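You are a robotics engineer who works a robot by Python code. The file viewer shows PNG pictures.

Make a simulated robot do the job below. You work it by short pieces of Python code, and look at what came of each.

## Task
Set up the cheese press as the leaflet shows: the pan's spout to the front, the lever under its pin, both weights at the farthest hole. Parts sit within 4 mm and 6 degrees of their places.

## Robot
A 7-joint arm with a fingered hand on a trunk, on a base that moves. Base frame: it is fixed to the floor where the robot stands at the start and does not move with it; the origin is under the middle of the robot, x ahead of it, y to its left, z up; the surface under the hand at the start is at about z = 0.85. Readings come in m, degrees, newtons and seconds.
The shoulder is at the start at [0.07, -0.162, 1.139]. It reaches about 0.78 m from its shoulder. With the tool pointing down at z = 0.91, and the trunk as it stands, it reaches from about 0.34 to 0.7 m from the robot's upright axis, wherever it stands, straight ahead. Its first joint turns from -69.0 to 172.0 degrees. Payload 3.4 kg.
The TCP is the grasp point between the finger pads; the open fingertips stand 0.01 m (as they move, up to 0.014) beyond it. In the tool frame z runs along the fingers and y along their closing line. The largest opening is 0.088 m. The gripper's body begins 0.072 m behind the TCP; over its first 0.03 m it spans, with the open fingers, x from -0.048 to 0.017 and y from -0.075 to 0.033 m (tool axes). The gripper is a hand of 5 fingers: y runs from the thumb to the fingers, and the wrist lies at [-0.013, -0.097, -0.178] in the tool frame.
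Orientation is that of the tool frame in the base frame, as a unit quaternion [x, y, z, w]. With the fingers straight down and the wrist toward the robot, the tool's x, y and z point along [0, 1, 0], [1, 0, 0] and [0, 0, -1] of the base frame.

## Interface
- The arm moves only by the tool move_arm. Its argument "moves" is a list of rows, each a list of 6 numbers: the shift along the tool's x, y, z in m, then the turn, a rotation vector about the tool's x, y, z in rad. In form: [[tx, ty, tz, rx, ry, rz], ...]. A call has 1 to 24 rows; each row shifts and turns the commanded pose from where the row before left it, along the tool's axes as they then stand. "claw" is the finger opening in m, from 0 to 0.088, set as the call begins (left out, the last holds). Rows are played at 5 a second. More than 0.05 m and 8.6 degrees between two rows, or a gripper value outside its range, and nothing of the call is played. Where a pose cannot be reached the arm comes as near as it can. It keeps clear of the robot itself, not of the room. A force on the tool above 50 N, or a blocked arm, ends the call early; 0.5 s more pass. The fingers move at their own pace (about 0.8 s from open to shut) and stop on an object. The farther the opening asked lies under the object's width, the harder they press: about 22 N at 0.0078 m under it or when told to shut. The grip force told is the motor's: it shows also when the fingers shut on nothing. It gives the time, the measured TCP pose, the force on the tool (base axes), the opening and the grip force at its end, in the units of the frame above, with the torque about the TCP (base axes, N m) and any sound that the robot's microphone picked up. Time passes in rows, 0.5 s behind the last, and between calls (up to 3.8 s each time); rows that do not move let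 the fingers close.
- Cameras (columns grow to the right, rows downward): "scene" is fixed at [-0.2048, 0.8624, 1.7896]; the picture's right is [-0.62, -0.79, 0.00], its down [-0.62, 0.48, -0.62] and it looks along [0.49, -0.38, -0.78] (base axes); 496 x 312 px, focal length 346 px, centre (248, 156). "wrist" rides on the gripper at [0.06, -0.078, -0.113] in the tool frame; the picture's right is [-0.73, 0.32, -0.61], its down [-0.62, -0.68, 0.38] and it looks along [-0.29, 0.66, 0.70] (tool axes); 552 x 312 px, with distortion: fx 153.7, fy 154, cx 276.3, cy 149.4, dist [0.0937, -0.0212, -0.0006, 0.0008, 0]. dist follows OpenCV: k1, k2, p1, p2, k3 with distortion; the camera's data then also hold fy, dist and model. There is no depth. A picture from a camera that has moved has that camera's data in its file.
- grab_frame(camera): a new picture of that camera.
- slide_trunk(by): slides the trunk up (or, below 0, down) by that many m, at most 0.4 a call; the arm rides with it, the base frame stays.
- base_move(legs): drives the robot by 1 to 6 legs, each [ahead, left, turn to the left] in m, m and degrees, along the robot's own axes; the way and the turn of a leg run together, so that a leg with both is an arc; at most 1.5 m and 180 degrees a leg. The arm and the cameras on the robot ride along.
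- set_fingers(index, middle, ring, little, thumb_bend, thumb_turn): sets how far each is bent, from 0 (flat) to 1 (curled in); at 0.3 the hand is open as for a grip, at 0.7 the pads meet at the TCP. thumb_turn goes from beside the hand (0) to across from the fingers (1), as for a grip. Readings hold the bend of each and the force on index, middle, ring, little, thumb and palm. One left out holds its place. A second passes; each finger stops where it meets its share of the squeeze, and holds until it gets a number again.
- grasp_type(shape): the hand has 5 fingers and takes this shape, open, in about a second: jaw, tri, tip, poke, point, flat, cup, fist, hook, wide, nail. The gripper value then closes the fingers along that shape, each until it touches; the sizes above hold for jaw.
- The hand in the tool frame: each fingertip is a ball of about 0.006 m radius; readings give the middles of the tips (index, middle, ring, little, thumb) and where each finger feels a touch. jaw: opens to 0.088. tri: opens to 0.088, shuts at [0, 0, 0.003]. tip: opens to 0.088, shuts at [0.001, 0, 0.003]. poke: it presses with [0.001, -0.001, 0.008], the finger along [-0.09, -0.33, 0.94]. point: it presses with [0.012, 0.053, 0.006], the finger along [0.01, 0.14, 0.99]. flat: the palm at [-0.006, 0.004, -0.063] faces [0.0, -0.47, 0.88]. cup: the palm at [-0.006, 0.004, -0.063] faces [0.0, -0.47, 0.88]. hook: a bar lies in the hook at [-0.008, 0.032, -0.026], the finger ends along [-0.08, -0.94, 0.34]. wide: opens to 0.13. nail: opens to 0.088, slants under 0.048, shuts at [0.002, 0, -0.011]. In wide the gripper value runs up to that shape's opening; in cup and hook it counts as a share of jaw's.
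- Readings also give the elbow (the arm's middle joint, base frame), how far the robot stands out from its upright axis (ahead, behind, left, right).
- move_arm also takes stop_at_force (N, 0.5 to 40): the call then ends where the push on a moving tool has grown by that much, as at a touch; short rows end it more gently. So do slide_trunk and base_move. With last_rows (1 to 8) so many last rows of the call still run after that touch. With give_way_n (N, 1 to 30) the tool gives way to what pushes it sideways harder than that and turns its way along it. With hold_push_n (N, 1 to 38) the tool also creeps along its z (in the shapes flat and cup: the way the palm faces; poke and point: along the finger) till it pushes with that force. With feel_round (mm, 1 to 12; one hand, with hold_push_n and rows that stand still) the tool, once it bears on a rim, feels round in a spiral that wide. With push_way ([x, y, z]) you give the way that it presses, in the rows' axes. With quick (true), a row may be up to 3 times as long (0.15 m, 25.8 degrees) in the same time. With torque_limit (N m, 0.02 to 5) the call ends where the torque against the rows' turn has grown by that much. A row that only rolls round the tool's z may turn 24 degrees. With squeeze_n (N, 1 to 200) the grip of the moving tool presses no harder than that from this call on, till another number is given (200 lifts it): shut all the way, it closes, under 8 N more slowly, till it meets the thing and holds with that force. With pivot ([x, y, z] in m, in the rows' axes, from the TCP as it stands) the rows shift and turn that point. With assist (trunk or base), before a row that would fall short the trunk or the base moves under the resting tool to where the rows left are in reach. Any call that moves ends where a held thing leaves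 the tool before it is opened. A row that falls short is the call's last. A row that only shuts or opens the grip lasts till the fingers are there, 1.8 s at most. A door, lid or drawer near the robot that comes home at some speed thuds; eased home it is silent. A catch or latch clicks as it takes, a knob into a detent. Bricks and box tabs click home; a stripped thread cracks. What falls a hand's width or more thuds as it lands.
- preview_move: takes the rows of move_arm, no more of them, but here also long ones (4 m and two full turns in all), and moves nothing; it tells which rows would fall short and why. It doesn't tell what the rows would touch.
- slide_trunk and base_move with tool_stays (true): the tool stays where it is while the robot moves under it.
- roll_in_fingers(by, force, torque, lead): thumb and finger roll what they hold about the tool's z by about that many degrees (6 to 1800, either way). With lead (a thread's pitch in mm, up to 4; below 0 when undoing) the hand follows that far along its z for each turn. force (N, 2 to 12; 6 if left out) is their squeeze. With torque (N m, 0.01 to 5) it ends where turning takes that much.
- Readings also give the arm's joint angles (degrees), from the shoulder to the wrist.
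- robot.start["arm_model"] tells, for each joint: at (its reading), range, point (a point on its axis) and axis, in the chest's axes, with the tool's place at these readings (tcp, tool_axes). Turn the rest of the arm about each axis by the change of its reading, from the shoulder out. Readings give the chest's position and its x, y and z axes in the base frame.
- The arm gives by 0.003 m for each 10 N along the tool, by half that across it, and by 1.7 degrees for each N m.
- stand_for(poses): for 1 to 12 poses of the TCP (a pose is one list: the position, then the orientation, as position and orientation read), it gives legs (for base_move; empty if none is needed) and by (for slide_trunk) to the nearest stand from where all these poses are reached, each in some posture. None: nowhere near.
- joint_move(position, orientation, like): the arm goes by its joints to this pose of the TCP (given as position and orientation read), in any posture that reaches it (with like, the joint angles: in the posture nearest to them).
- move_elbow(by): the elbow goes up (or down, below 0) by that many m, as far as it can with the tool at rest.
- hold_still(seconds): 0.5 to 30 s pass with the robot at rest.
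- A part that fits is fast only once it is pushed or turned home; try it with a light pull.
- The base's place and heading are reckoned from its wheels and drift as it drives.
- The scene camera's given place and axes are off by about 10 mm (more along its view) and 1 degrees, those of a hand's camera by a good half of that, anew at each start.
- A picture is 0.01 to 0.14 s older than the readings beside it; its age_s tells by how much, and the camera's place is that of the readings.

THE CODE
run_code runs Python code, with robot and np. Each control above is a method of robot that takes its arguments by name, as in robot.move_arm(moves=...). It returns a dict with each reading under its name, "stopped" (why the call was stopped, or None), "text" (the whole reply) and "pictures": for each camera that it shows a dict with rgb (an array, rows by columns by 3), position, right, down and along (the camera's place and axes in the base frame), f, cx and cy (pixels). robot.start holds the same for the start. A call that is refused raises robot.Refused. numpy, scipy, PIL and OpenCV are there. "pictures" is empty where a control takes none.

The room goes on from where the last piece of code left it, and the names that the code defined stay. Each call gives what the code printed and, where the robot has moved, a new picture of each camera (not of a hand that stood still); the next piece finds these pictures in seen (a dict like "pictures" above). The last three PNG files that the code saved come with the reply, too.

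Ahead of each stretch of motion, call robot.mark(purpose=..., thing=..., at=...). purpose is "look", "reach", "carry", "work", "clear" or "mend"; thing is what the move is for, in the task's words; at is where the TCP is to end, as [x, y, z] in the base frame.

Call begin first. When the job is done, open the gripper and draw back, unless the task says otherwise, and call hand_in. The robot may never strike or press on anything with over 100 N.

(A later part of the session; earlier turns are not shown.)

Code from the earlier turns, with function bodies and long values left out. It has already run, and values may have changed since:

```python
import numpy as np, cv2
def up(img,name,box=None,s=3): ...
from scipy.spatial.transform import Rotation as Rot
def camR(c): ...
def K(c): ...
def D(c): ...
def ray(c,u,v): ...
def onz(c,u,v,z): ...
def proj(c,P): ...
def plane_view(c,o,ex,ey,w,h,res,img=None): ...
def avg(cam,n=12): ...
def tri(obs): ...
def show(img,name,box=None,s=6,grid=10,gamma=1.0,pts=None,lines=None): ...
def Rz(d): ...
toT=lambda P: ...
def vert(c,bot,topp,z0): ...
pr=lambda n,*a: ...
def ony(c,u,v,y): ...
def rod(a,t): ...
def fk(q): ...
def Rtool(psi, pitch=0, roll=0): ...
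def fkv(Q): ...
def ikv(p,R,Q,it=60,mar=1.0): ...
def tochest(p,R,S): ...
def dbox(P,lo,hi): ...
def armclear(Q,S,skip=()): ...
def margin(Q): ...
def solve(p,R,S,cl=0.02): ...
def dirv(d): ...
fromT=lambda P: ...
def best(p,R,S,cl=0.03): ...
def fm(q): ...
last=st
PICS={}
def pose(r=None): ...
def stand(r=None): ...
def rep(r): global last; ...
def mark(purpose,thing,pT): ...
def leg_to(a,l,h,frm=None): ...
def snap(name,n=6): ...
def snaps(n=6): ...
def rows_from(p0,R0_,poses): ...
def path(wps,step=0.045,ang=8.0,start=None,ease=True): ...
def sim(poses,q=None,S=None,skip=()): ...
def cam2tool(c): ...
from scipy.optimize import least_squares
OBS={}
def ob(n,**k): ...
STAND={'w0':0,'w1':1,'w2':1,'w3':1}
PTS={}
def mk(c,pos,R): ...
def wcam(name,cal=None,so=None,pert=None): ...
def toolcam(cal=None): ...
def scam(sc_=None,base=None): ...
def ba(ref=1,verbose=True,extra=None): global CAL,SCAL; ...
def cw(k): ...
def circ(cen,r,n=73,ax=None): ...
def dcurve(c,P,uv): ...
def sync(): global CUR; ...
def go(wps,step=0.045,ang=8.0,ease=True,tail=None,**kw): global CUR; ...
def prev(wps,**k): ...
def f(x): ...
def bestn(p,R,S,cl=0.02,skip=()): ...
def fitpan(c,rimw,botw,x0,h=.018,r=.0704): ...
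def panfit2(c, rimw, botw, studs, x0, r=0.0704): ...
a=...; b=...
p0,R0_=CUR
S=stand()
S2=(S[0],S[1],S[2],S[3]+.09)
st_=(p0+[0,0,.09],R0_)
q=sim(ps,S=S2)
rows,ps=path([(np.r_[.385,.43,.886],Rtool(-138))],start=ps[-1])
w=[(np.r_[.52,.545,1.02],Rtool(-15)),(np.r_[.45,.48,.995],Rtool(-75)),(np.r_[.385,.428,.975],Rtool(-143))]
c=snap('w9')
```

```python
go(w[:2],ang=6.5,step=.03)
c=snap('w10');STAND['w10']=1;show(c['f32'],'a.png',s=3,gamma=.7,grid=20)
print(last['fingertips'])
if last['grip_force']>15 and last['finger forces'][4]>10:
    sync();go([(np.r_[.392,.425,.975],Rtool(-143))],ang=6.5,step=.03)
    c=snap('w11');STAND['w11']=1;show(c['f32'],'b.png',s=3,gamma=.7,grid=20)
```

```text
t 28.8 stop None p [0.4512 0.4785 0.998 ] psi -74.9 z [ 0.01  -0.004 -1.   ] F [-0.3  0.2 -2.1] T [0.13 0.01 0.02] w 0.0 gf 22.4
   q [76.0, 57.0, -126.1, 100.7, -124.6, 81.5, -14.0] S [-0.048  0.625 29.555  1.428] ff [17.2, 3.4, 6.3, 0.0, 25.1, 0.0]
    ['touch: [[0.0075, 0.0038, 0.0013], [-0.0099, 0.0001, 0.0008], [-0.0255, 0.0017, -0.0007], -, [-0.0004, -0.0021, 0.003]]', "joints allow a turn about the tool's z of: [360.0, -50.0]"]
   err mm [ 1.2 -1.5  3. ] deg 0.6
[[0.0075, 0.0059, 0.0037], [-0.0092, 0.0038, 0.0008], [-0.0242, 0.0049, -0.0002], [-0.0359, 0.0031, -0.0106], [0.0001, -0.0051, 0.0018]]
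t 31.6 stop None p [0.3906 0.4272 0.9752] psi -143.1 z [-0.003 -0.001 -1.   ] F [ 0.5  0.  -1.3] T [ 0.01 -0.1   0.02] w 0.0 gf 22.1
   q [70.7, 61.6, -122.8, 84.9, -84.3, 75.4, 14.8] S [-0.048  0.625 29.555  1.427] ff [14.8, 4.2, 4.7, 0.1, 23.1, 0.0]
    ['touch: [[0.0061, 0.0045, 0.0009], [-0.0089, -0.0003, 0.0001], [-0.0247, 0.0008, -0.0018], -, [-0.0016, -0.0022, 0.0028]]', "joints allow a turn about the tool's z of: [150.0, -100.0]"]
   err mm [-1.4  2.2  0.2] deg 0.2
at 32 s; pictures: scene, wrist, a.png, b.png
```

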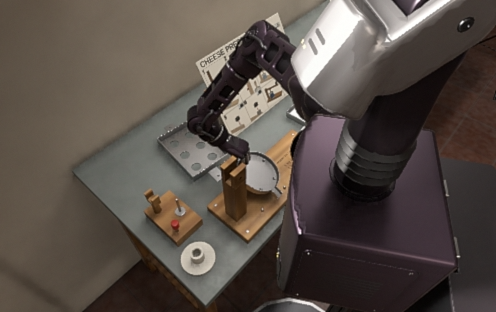

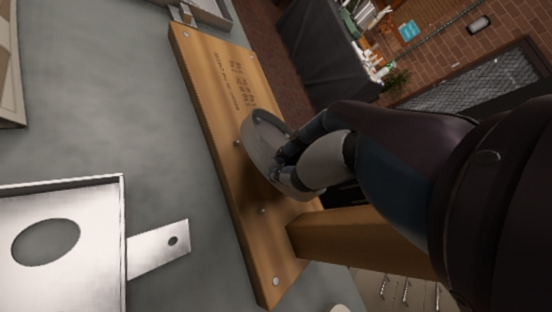

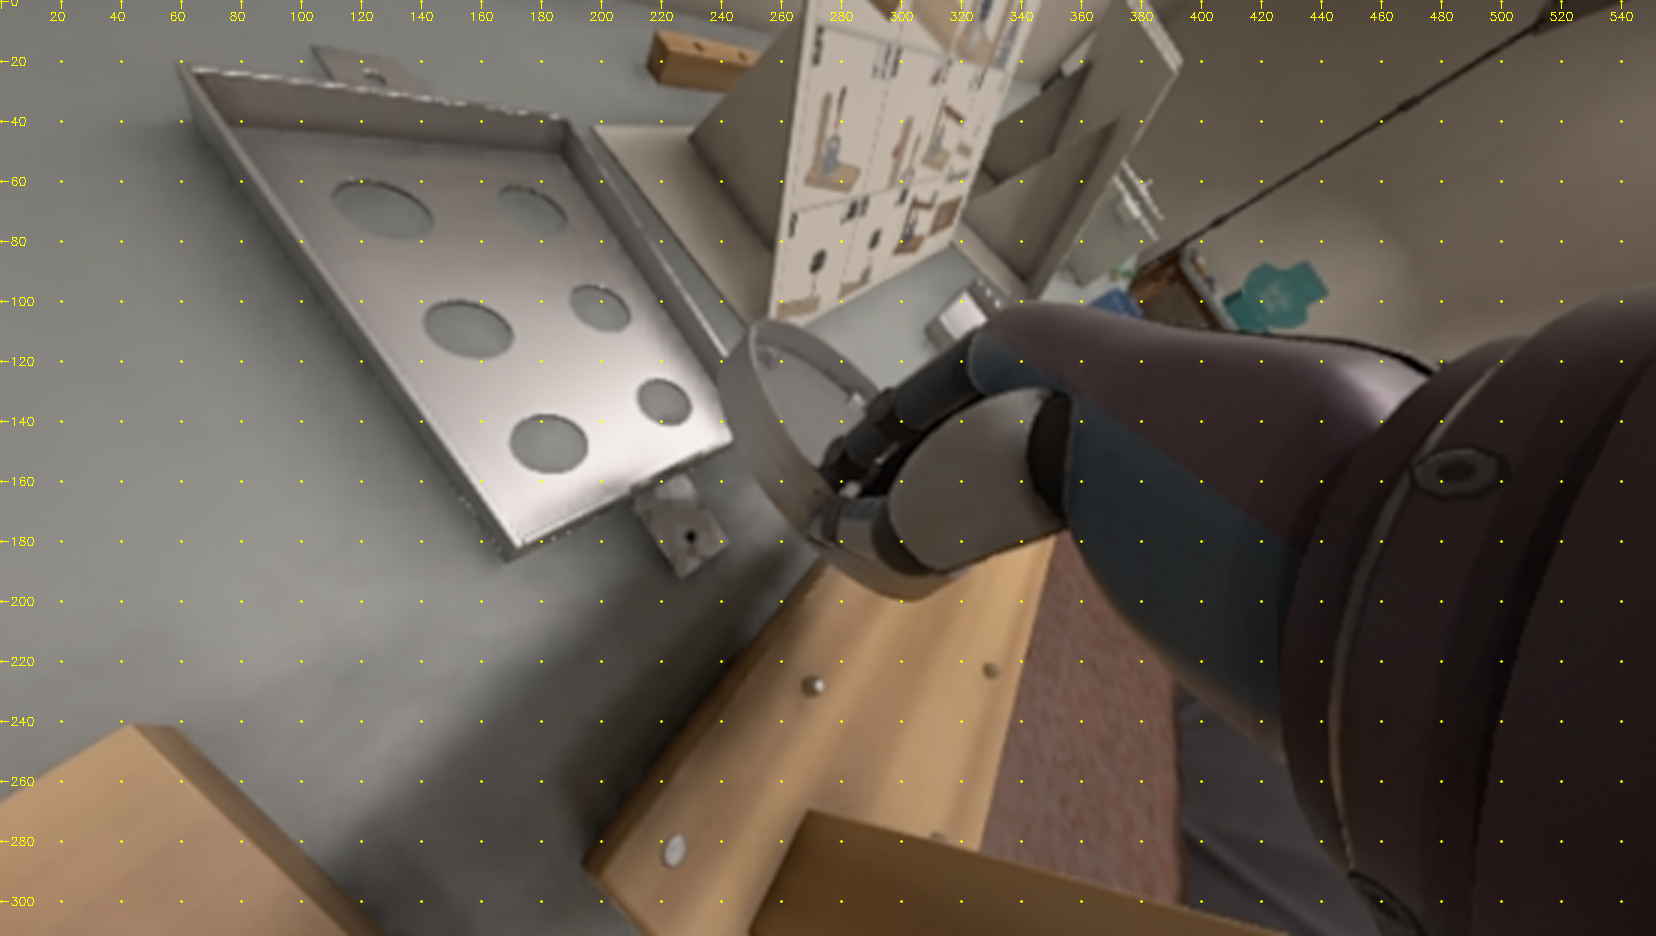

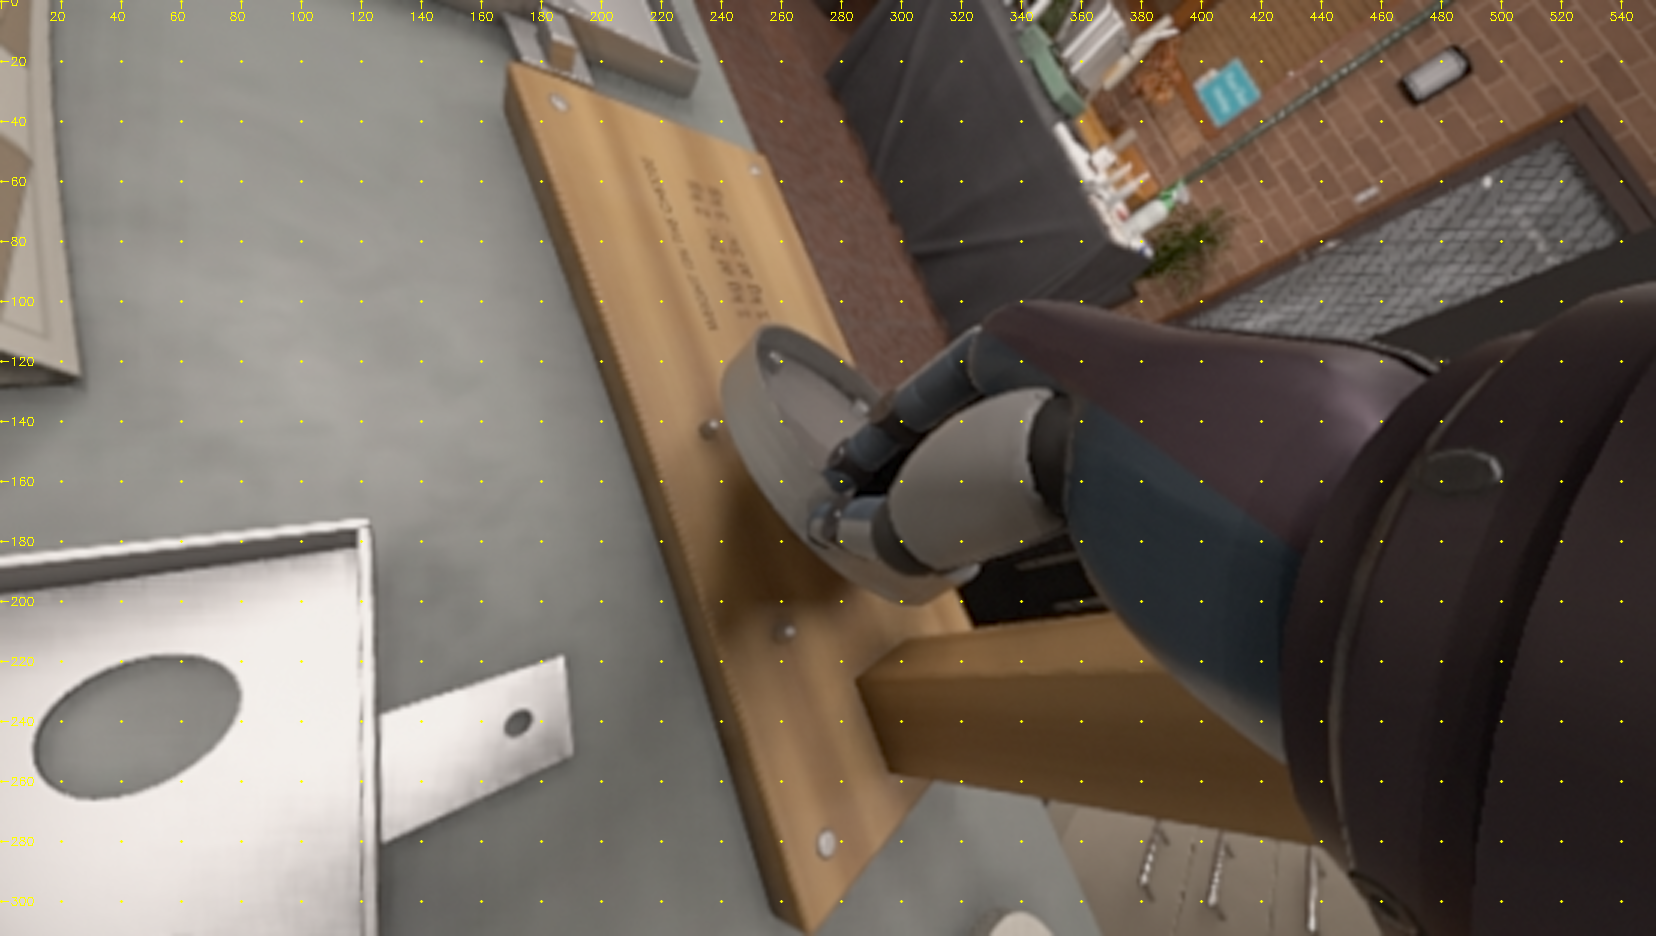

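```python
show(PICS['w11']['f32'],'a.png',(155,10,315,165),s=8,gamma=.7)
show(PICS['w11']['f32'],'b.png',(155,160,335,312),s=8,gamma=.7)
show(PICS['w10']['f32'],'c.png',(160,120,350,312),s=7,gamma=.7)
```

```text
at 32 s; pictures: a.png, b.png, c.png
```

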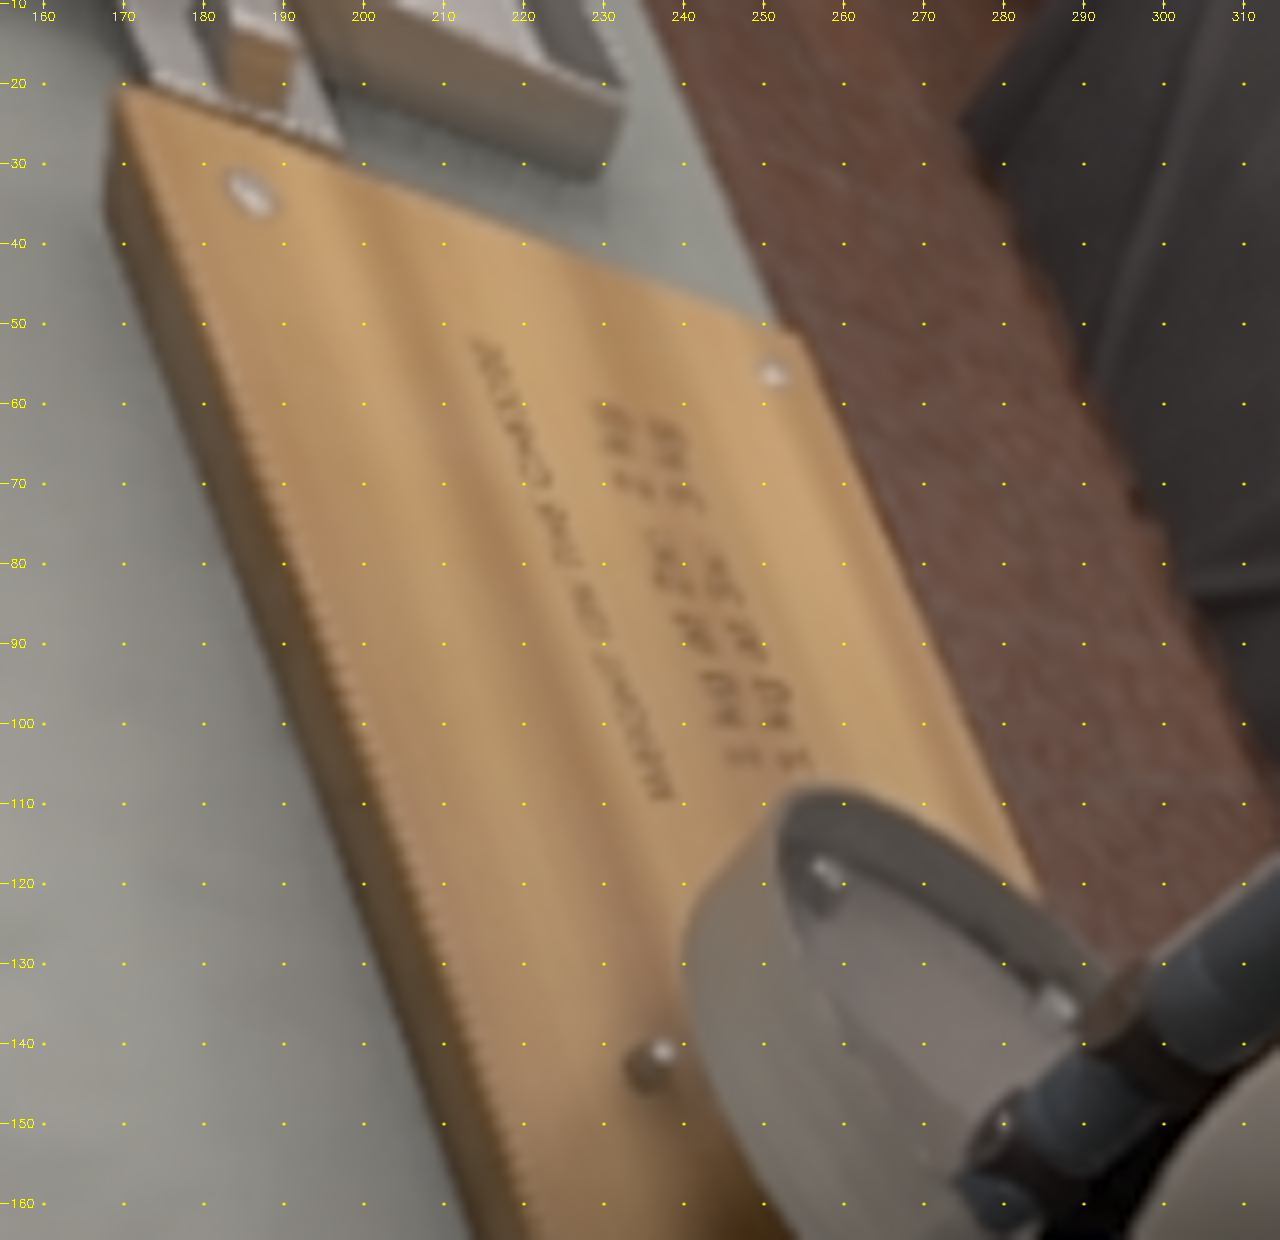

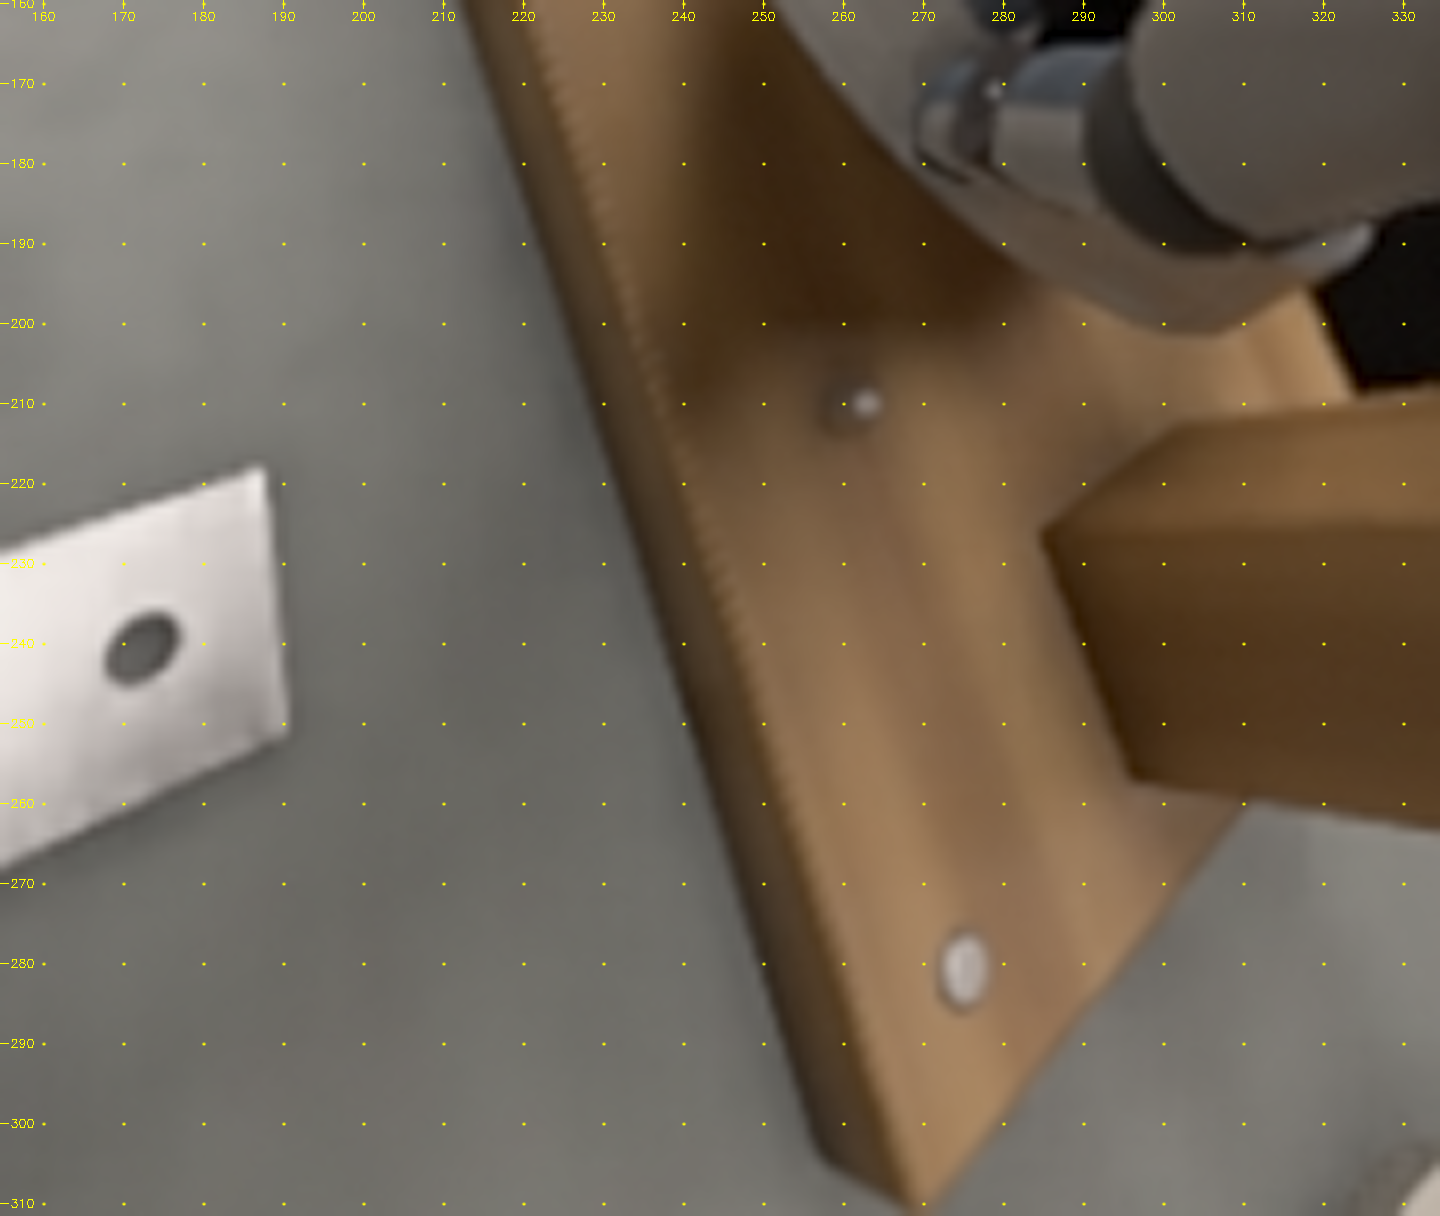

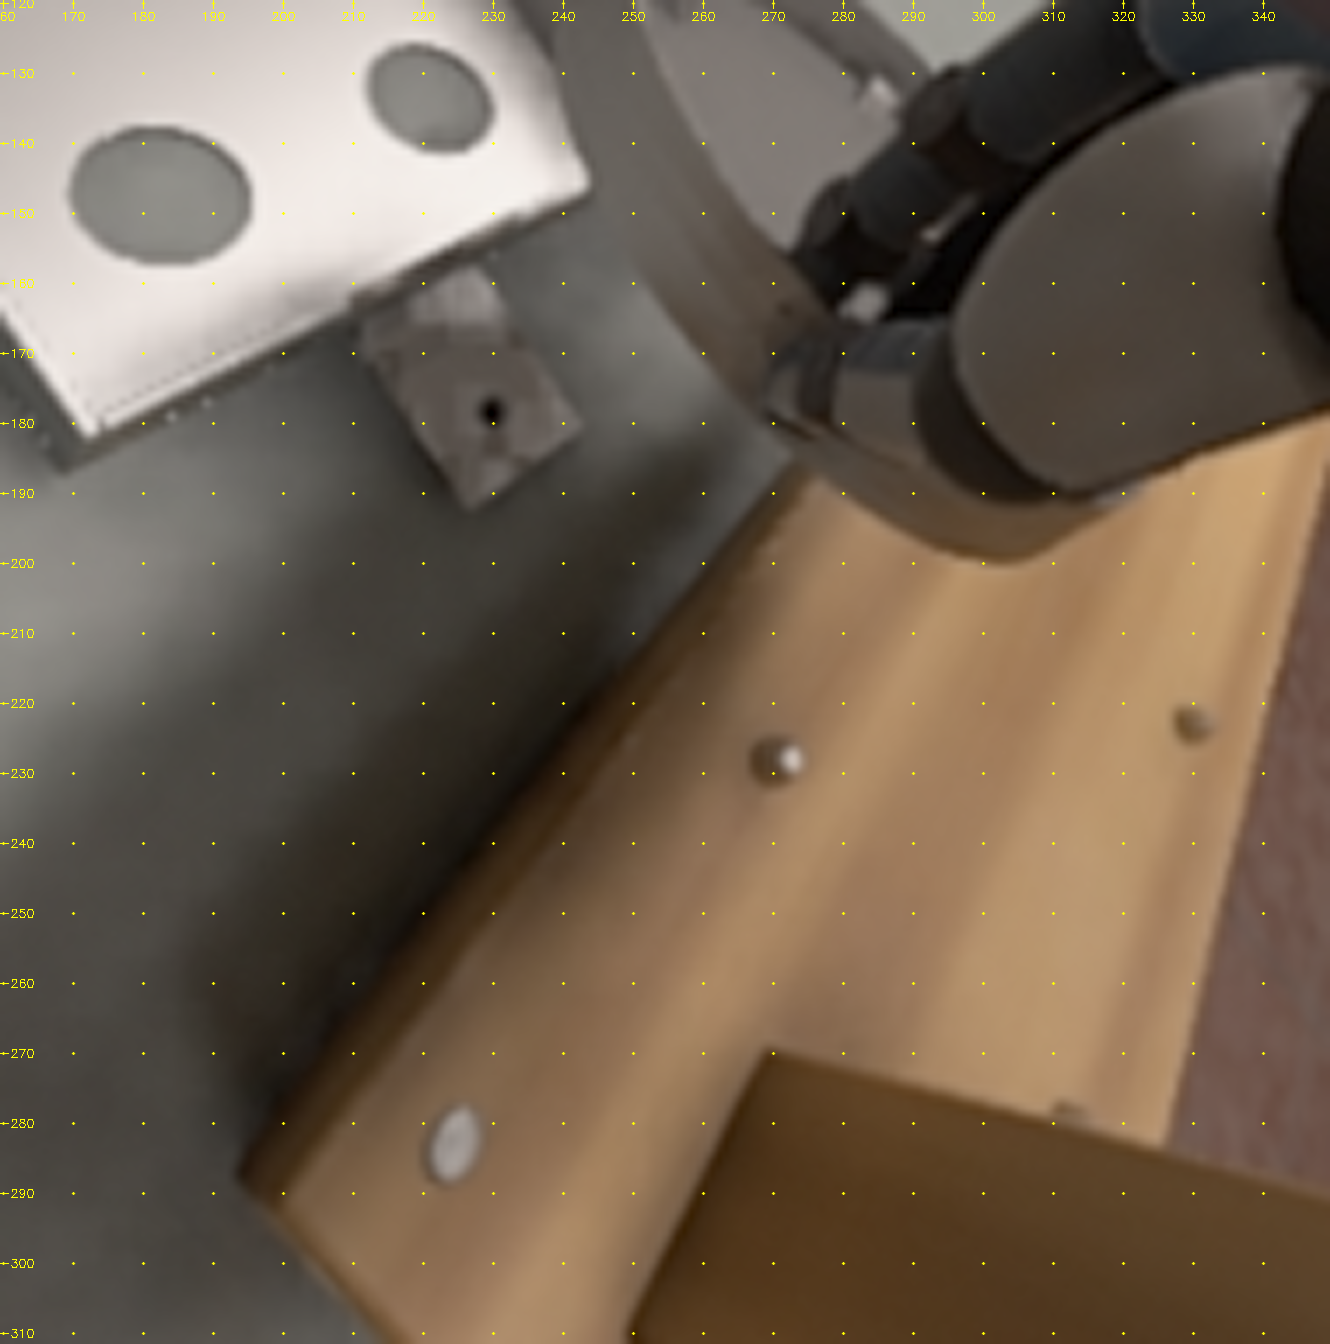

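```python
show(PICS['w9']['f32'],'a.png',(0,105,240,312),s=6,gamma=.7)
show(PICS['w10']['f32'],'b.png',(185,0,365,110),s=8,gamma=.7)
s3=snaps();show(s3['f32'],'c.png',(200,125,300,250),s=10,gamma=.7)
```

```text
at 32 s; pictures: a.png, b.png, c.png
```

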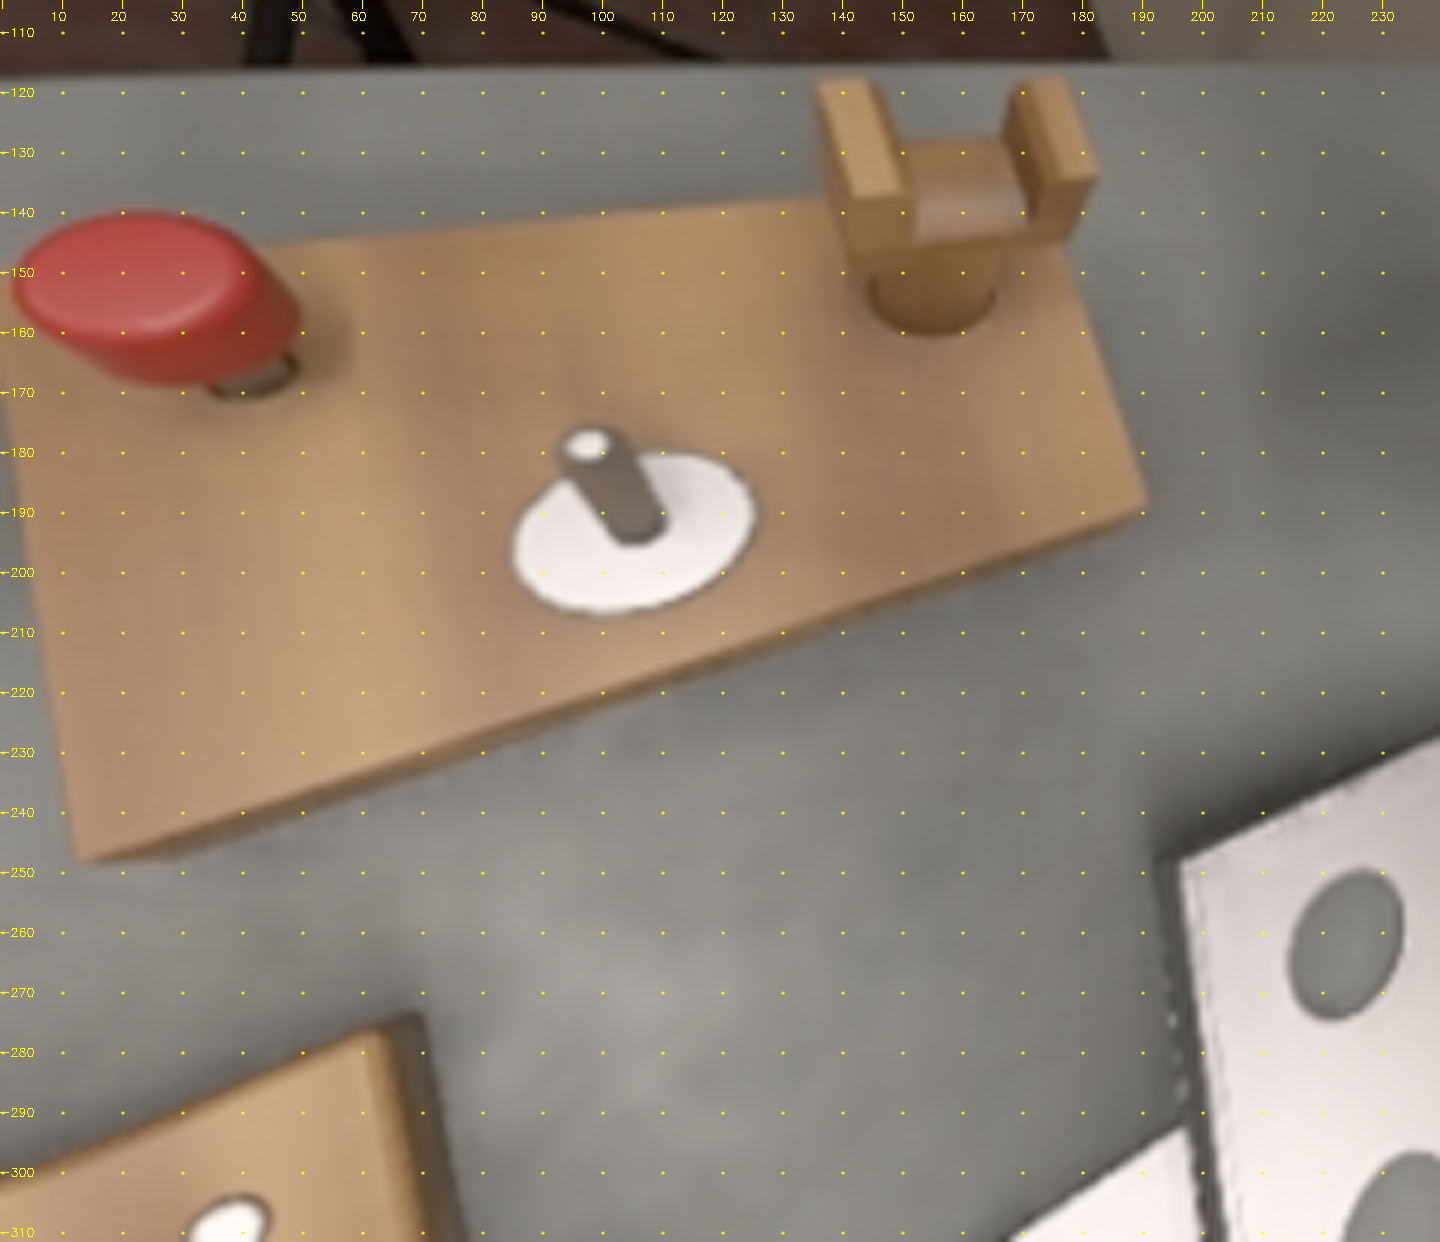

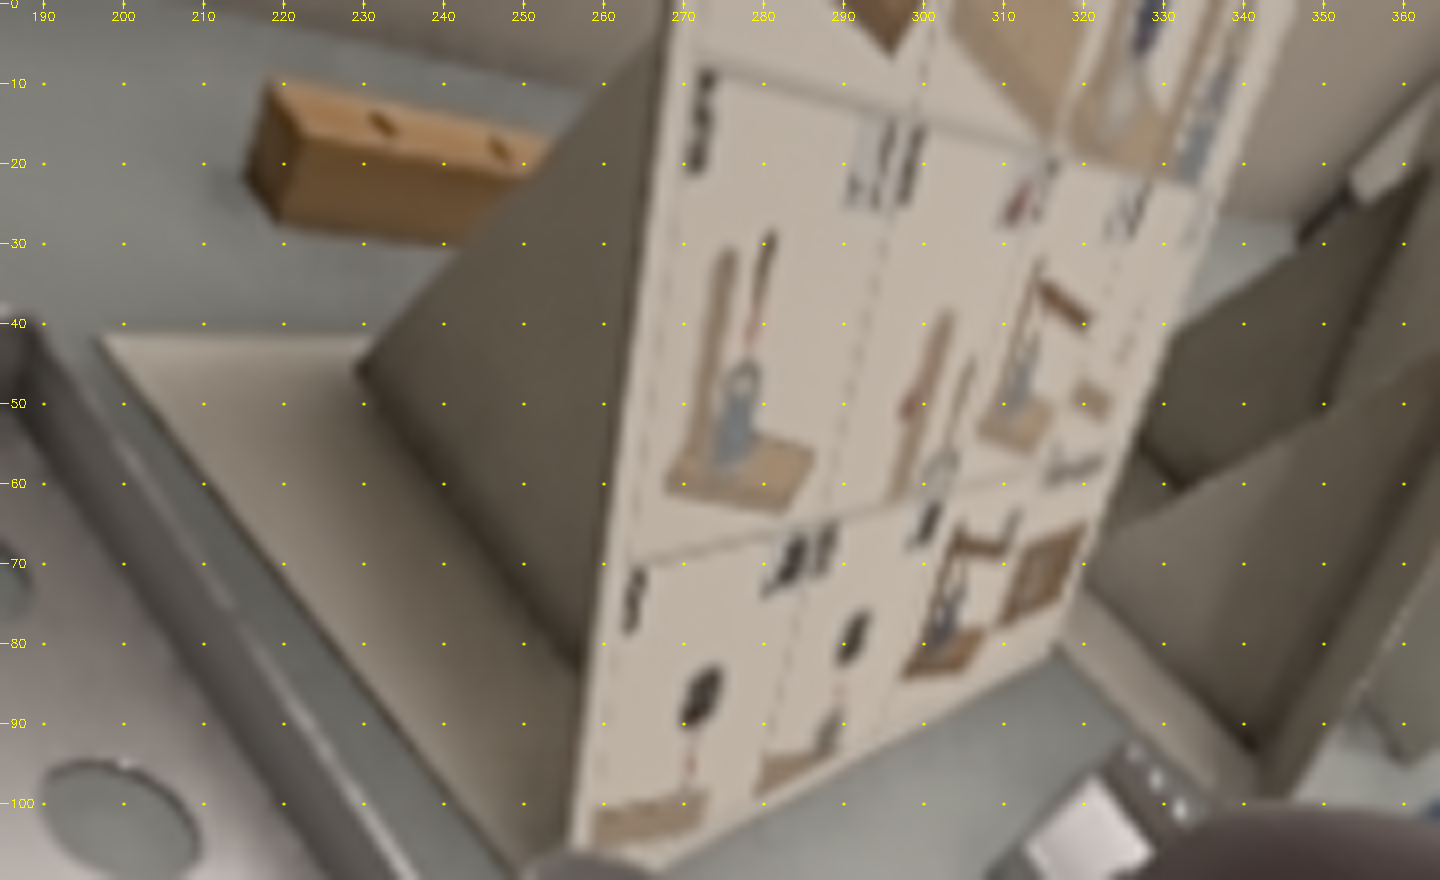

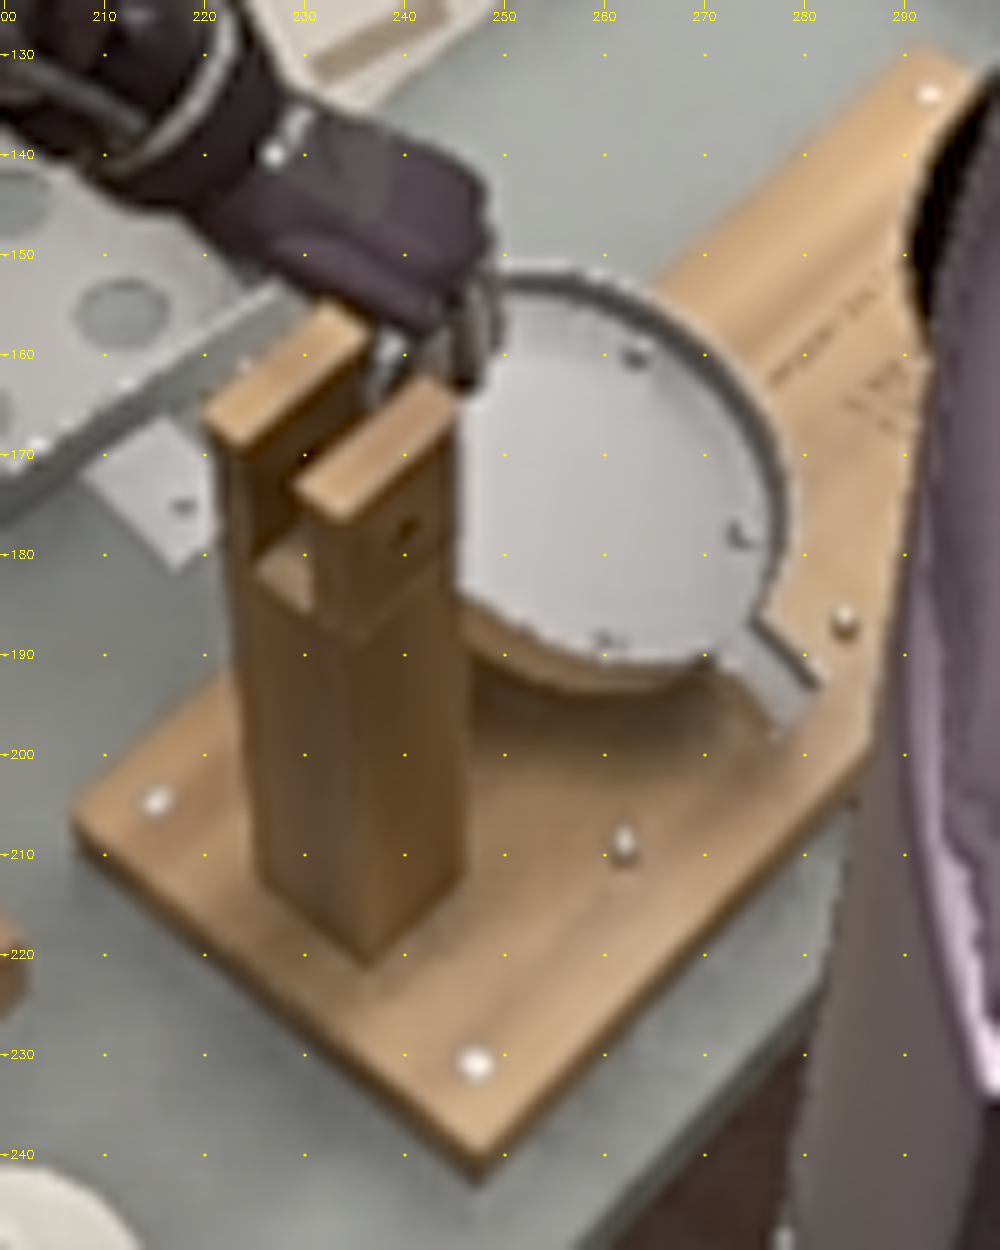

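```python
ob('s1',w11=(275,280.7),w10=(224.4,283));ob('s4',w11=(185.9,34));ob('s3',w11=(251.1,56.5),s=(323.1,153));ob('c4',w11=(169.3,20,.7));ob('c3',w11=(255,51.5,.7),s=(330.5,154,.7))
ob('c1',w9=(63,275.5,.8),w10=(199.5,291.5,.8),w11=(269.3,312,1));ob('c1b',w9=(70,273,.8),w10=(193,287.5,.8),w11=(256.5,304,.8))
ob('tabh',w10=(229.7,178.3),w11=(172.3,240.7));ob('trh',w10=(220.8,133.5))
ob('st1',w11=(237.3,141),w10=(272.7,228),s=(258.2,168.3));ob('st2',w10=(331.7,222.7,.7),s=(284,186.3))
ob('pBR',w11=(284.7,226.5),w10=(268.8,269.3));ob('pBL',w11=(296,257),w10=(249,310,.8),s=(225,212.5,.7));ob('pFR',w11=(302,212.7,.7),s=(246,211.7,.7))
ob('BRt',w9=(190.7,188.7),w10=(44,241),w5=(240.7,157.3),w6=(261,142),w7=(230.3,156.5));ob('FRt',w9=(12.3,248.3));ob('pegt',w9=(97.4,178.7));ob('pegc',w9=(105.5,192.8));ob('knob',w9=(20.7,150,.8))
ob('trh2',w10=(182.5,147.3),w9=(224,262),w2=(299.7,219.5),s=(195.8,166.2),w5=(292,286.5,1))
ob('lf2',w2=(401,266,.7),w10=(316.3,81),s=(300.8,83.3))
ob('levFt',w10=(222.5,16.5),s=(206.5,92.3,.8));ob('levFb',w10=(219.3,27.7),s=(207.5,96.8,.8));ob('levBt',w10=(218,9.3),s=(203.8,90.3,.8))
OBS['s4'].pop('w3')
ba()
```

```text
cost 355.23116589852884 135 cal mm [-2.6 -7.2  2.9] [0.4 0.5 0.5] deg [ 0.29 -0.07 -0.21] [0.12 0.08 0.1 ]
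scene [-0.0036  0.005   0.0074  0.0001 -0.0047 -0.0143] {0: array([ 0.0007,  0.0056, -0.0163])}
{'w0': [('c4', [-0.4, 1.4])], 'w1': [], 'w10': [('c1', [-0.8, -0.2]), ('c1b', [0.2, -1.3]), ('st1', [25.4, -43.2])], 'w11': [('c1b', [0.8, 0.2]), ('c4', [-1.2, 0.5]), ('st1', [-0.2, 1.7])], 'w2': [], 'w3': [('c4', [0.4, -1.2])], 'w4': [], 'w5': [('trh2', [0.1, -1.0])], 'w6': [], 'w7': [], 'w9': [('c1b', [-0.9, -0.3])], 's': [('c3', [0.2, -1.0]), ('st1', [0.6, 1.6])], 'tips': [[-0.7, -0.5], [-0.3, -0.5], [0.5, -0.2], [-0.0, 0.1], [-0.5, -0.3], [0.1, -1.6], [1.5, -4.9]]}
BLt [0.526  0.7062 0.8845]; BLb [0.5253 0.7051 0.8488]; FLt [0.3773 0.7065 0.8842]; FLb [0.377  0.7073 0.8533]; BRt [0.5252 0.6061 0.8854]; FRt [0.3757 0.6075 0.8848]; c1 [0.3998 0.5664 0.8782]; c1b [0.3995 0.566  0.8526]; s1 [0.3815 0.5475 0.8803]; tabh [0.4661 0.4502 0.8542]; trh [0.5399 0.4064 0.8547]; trc [0.4918 0.3687 0.8801]; tcor [0.8542 0.7634 0.8519]; pA [0.6996 0.6916 0.8589]; pB [0.7218 0.6294 0.8604]; pC [0.6123 0.6276 0.8617]; pegc [0.4403 0.6349 0.8897]; knob [0.4009 0.6823 0.9326]; pegt [0.4408 0.6347 0.9559]; lf1 [0.541  0.301  0.8541]; s4 [0.3764 0.1578 0.8785]; c4 [0.3951 0.1356 0.8732]; BRb [0.5258 0.6119 0.8533]; s3 [0.2454 0.1588 0.8779]; c3 [0.226  0.141  0.8782]; st1 [0.3643 0.359  0.8802]; st2 [0.2602 0.3597 0.8879]; pBR [0.3388 0.5043 0.8824]; pBL [0.3385 0.5471 0.8813]; pFR [0.2926 0.5046 0.8815]; trh2 [0.5491 0.4721 0.852 ]; lf2 [ 0.5323 -0.1124  0.8609]; levFt [0.7747 0.1988 0.8761]; levFb [0.7785 0.192  0.8447]; levBt [0.7911 0.1989 0.8778];
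at 32 s; pictures: none, as the robot has not moved
```

```python
for k,uv in [('w10',(272.7,228)),('w10',(331.7,222.7)),('w10',(313,279)),('w11',(237.3,141)),('w11',(262.8,210))]: print(k,uv,onz(cw(k),*uv,.887).round(4))
OBS['st1'].pop('w10');ob('st4',w10=(272.7,228),w11=(262.8,210));PTS.pop('st1')
ba()
print(onz(scam(),262,208.5,.887))
```

```text
w10 (272.7, 228) [0.3673 0.4649 0.887 ]
w10 (331.7, 222.7) [0.259 0.358 0.887]
w10 (313, 279) [0.2652 0.4664 0.887 ]
w11 (237.3, 141) [0.3672 0.3587 0.887 ]
w11 (262.8, 210) [0.3679 0.4667 0.887 ]
cost 47.49307478244198 134 cal mm [-2.6 -7.2  2.9] [0.4 0.5 0.5] deg [ 0.29 -0.04 -0.2 ] [0.12 0.08 0.1 ]
scene [-0.0011  0.0053  0.0077 -0.0008 -0.0022 -0.0135] {0: array([ 0.0006,  0.0057, -0.0149])}
{'w0': [('c4', [-0.3, 1.4])], 'w1': [], 'w10': [('c1b', [0.3, -1.3]), ('trh2', [0.8, 0.1])], 'w11': [('c1b', [0.8, 0.3]), ('c4', [-1.4, 0.7])], 'w2': [], 'w3': [('c4', [0.5, -1.3])], 'w4': [], 'w5': [('trh2', [0.1, -1.1])], 'w6': [], 'w7': [], 'w9': [('c1b', [-0.8, -0.2])], 's': [('c3', [0.2, -0.9])], 'tips': [[-0.7, -0.5], [-0.3, -0.4], [0.5, -0.2], [-0.0, 0.1], [-0.5, -0.3], [0.1, -1.6], [1.5, -4.8]]}
BLt [0.526  0.7062 0.8844]; BLb [0.5254 0.7051 0.8487]; FLt [0.3773 0.7065 0.8841]; FLb [0.377  0.7073 0.8532]; BRt [0.5252 0.6062 0.8854]; FRt [0.3757 0.6076 0.8849]; c1 [0.3998 0.5665 0.8782]; c1b [0.3995 0.566  0.8523]; s1 [0.3815 0.5475 0.8801]; tabh [0.4661 0.4501 0.854 ]; trh [0.5399 0.4068 0.8548]; trc [0.4918 0.3688 0.8801]; tcor [0.8542 0.7634 0.8519]; pA [0.6996 0.6916 0.8589]; pB [0.7217 0.6295 0.8606]; pC [0.6123 0.6277 0.8617]; pegc [0.4403 0.635  0.8897]; knob [0.4009 0.6824 0.9327]; pegt [0.4408 0.6347 0.956 ]; lf1 [0.5409 0.3015 0.8543]; s4 [0.3767 0.158  0.8792]; c4 [0.3954 0.1359 0.8736]; BRb [0.5258 0.6119 0.8532];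 s3 [0.2459 0.1592 0.8787]; c3 [0.2265 0.1414 0.879 ]; st1 [0.3674 0.3587 0.8874]; st2 [0.2607 0.36   0.888 ]; pBR [0.3386 0.5043 0.8819]; pBL [0.3384 0.5471 0.8811]; pFR [0.2929 0.5044 0.8819]; trh2 [0.549  0.4723 0.8521]; lf2 [ 0.5324 -0.1117  0.8608]; levFt [0.7738 0.2    0.8765]; levFb [0.7776 0.1932 0.8452]; levBt [0.7901 0.2001 0.8782]; st4 [0.3687 0.4663 0.8887]; 
[0.26200578 0.46657024 0.887     ]
at 32 s; pictures: none, as the robot has not moved
```

```python
PCc=np.array([.3147,.4129,0]);PY=-0.6
def panfit3(views,x0,flat=None):
    def mod(x):
        A=Rot.from_rotvec([x[3],x[4],0]).as_matrix()@Rz(np.degrees(x[5]));return circ(x[:3],x[7],ax=A),circ(x[:3]-x[6]*A[:,2],x[7],ax=A),A
    def f(x):
        a,b,A=mod(x);r=[[(x[6]-.018)/.001,(x[7]-.070)/.0005]]
        if flat is not None: r.append([x[3]/.003,x[4]/.003,(x[2]-x[6]-flat)/.001])
        for c,rimw,botw,pts,wt in views:
            if rimw: r.append(wt*dcurve(c,a,rimw))
            if botw: r.append(wt*dcurve(c,b,botw))
            for P,uv in pts: r.append(.8*wt*(proj(c,x[:3]+A@np.array(P))[0]-uv))
        return np.concatenate(r)
    o=least_squares(f,x0,x_scale=[.001]*3+[.01]*3+[.001]*2);a,b,A=mod(o.x)
    print('centre',o.x[:3].round(4),'normal',A[:,2].round(3),'tilt %.1f spout %.1f h %.4f r %.4f'%(np.degrees(np.arccos(A[2,2])),np.degrees(o.x[5]),o.x[6],o.x[7]),'lowest',b[b[:,2].argmin()].round(4),'rms %.2f'%o.fun.std())
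    return o.x,a,b,A
sd_=lambda an:.0575*dirv(an)+[0,0,-.007]
c=cw('w11');sc=scam(base=s3)
vw=(c,[(252,112),(257,107.7),(266,109.5),(278,117),(288,126.5),(251.7,119),(254.5,130),(261,142),(270,153),(326,189),(323,193)],[(240,130),(241.5,140),(247,152),(255,164),(268,180),(283,194),(295,200),(303,201.5)],[(sd_(108),(257.5,118.3)),(sd_(36),(287,135.3))],1)
vs=(sc,[(252,150.5),(262,152.5),(272,160),(277.5,169),(278.7,177),(247,184),(256,189.5),(264,190.8)],[(250,190),(258,193.7),(266,193.5)],[(sd_(108),(263,159.3)),(sd_(36),(273.7,177.5)),(sd_(-36),(260.3,187.8))],.6)
x,a,b,A=panfit3([vw,vs],[.32,.41,.95,0,-.4,np.pi,.018,.07]);x11=x;A11=A
print('tcp',c['tcp'],'tcp in pan',A.T@(c['tcp']-x[:3]))
sp=[x[:3]+A@np.array([.098,s*.011,-.018]) for s in (1,-1)];print(sp)
show(c['f32'],'a.png',(225,85,355,220),s=8,gamma=.7,lines=[proj(c,a),proj(c,b)]);show(s3['f32'],'b.png',(220,135,300,215),s=12,gamma=.7,lines=[proj(sc,a),proj(sc,b)],pts=proj(sc,sp))
```

```text
centre [0.3333 0.4024 0.9529] normal [-0.332 -0.228  0.915] tilt 23.8 spout 180.6 h 0.0192 r 0.0699 lowest [0.2877 0.3695 0.9072] rms 0.55
tcp [0.39198003 0.42595992 0.97467716] tcp in pan [-0.06187227 -0.02490392 -0.00491793]
[array([0.2474885 , 0.39874441, 0.90118642]), array([0.24640599, 0.42015338, 0.90613459])]
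at 32 s; pictures: a.png, b.png
```

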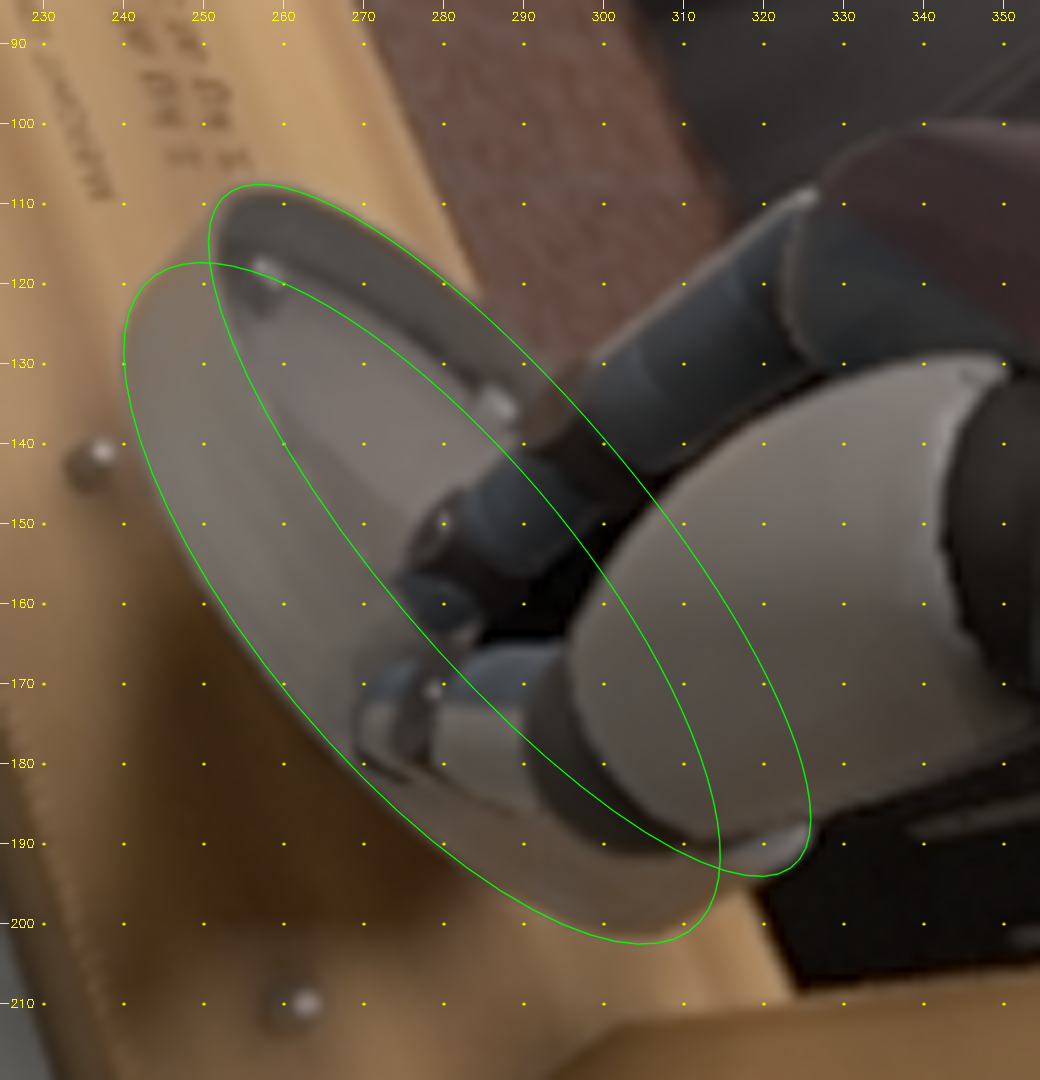

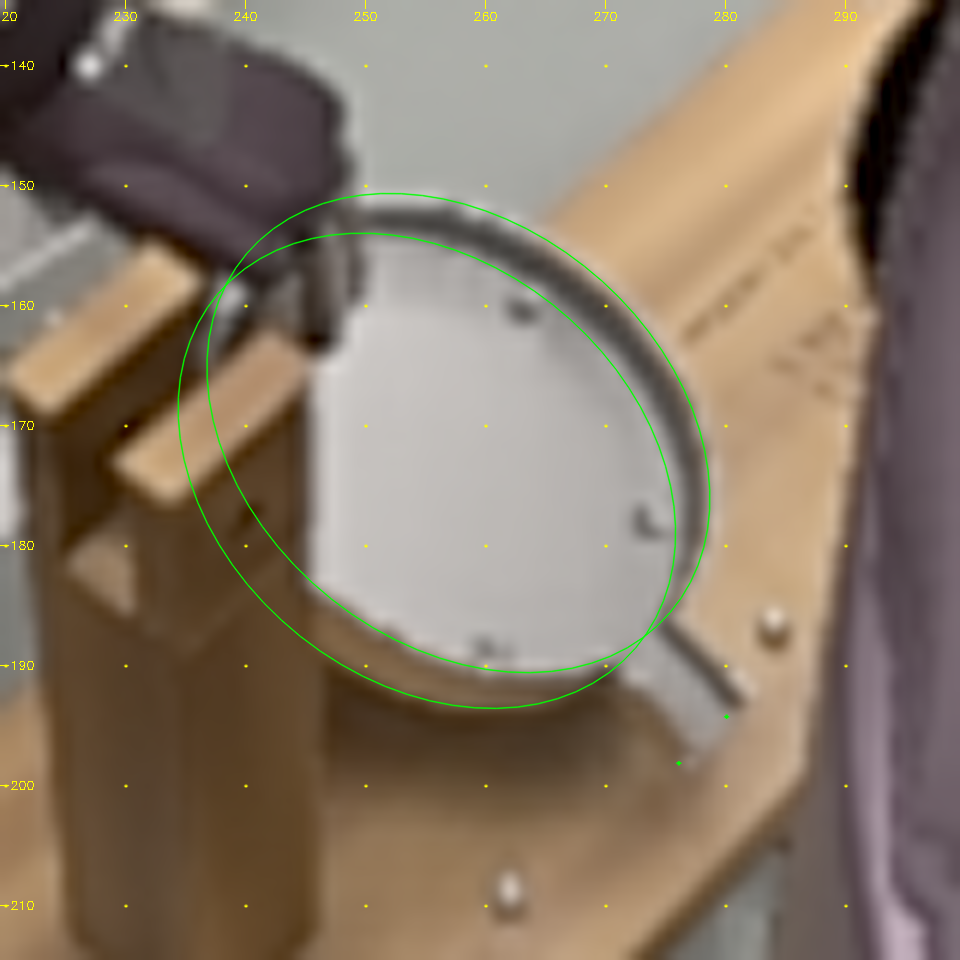

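```python
sync()
Rp=Rtool(-144.2);Tp=np.array([.379,.438,.895])
go([(Tp+[-.002,0,.062],Rp),(Tp+[-.001,0,.045],Rp),(Tp+[0,0,.018],Rp)],step=.005,ease=False,stop_at_force=5)
c=snap('w12');STAND['w12']=1;print(last['fingertips']);show(c['f32'],'a.png',(180,60,400,260),s=6,gamma=.7)
s3=snaps();show(s3['f32'],'b.png',(220,145,300,225),s=12,gamma=.7)
```

```text
t 35.1 stop None p [0.3777 0.4391 0.9125] psi -144.0 z [-0.003  0.002 -1.   ] F [-0.3  1.1 -1.4] T [-0.05 -0.03 -0.04] w 0.0 gf 22.0
   q [60.4, 53.2, -121.4, 74.2, -82.0, 68.1, 13.6] S [-0.049  0.625 29.555  1.426] ff [13.6, 2.3, 2.9, 0.0, 18.9, 0.0]
    ['touch: [[0.0049, 0.0018, 0.0028], [-0.0094, -0.001, 0.0007], [-0.0227, -0.0003, -0.0007], -, [-0.001, -0.0024, 0.0025]]', "joints allow a turn about the tool's z of: [150.0, -100.0]"]
   err mm [-1.3  1.1 -0.5] deg 0.3
[[0.0046, 0.0051, 0.0029], [-0.0082, 0.0024, 0.0016], [-0.023, 0.0031, -0.0009], [-0.0359, 0.0031, -0.0106], [0.0001, -0.0051, 0.0018]]
at 35 s; pictures: scene, wrist, a.png, b.png
```

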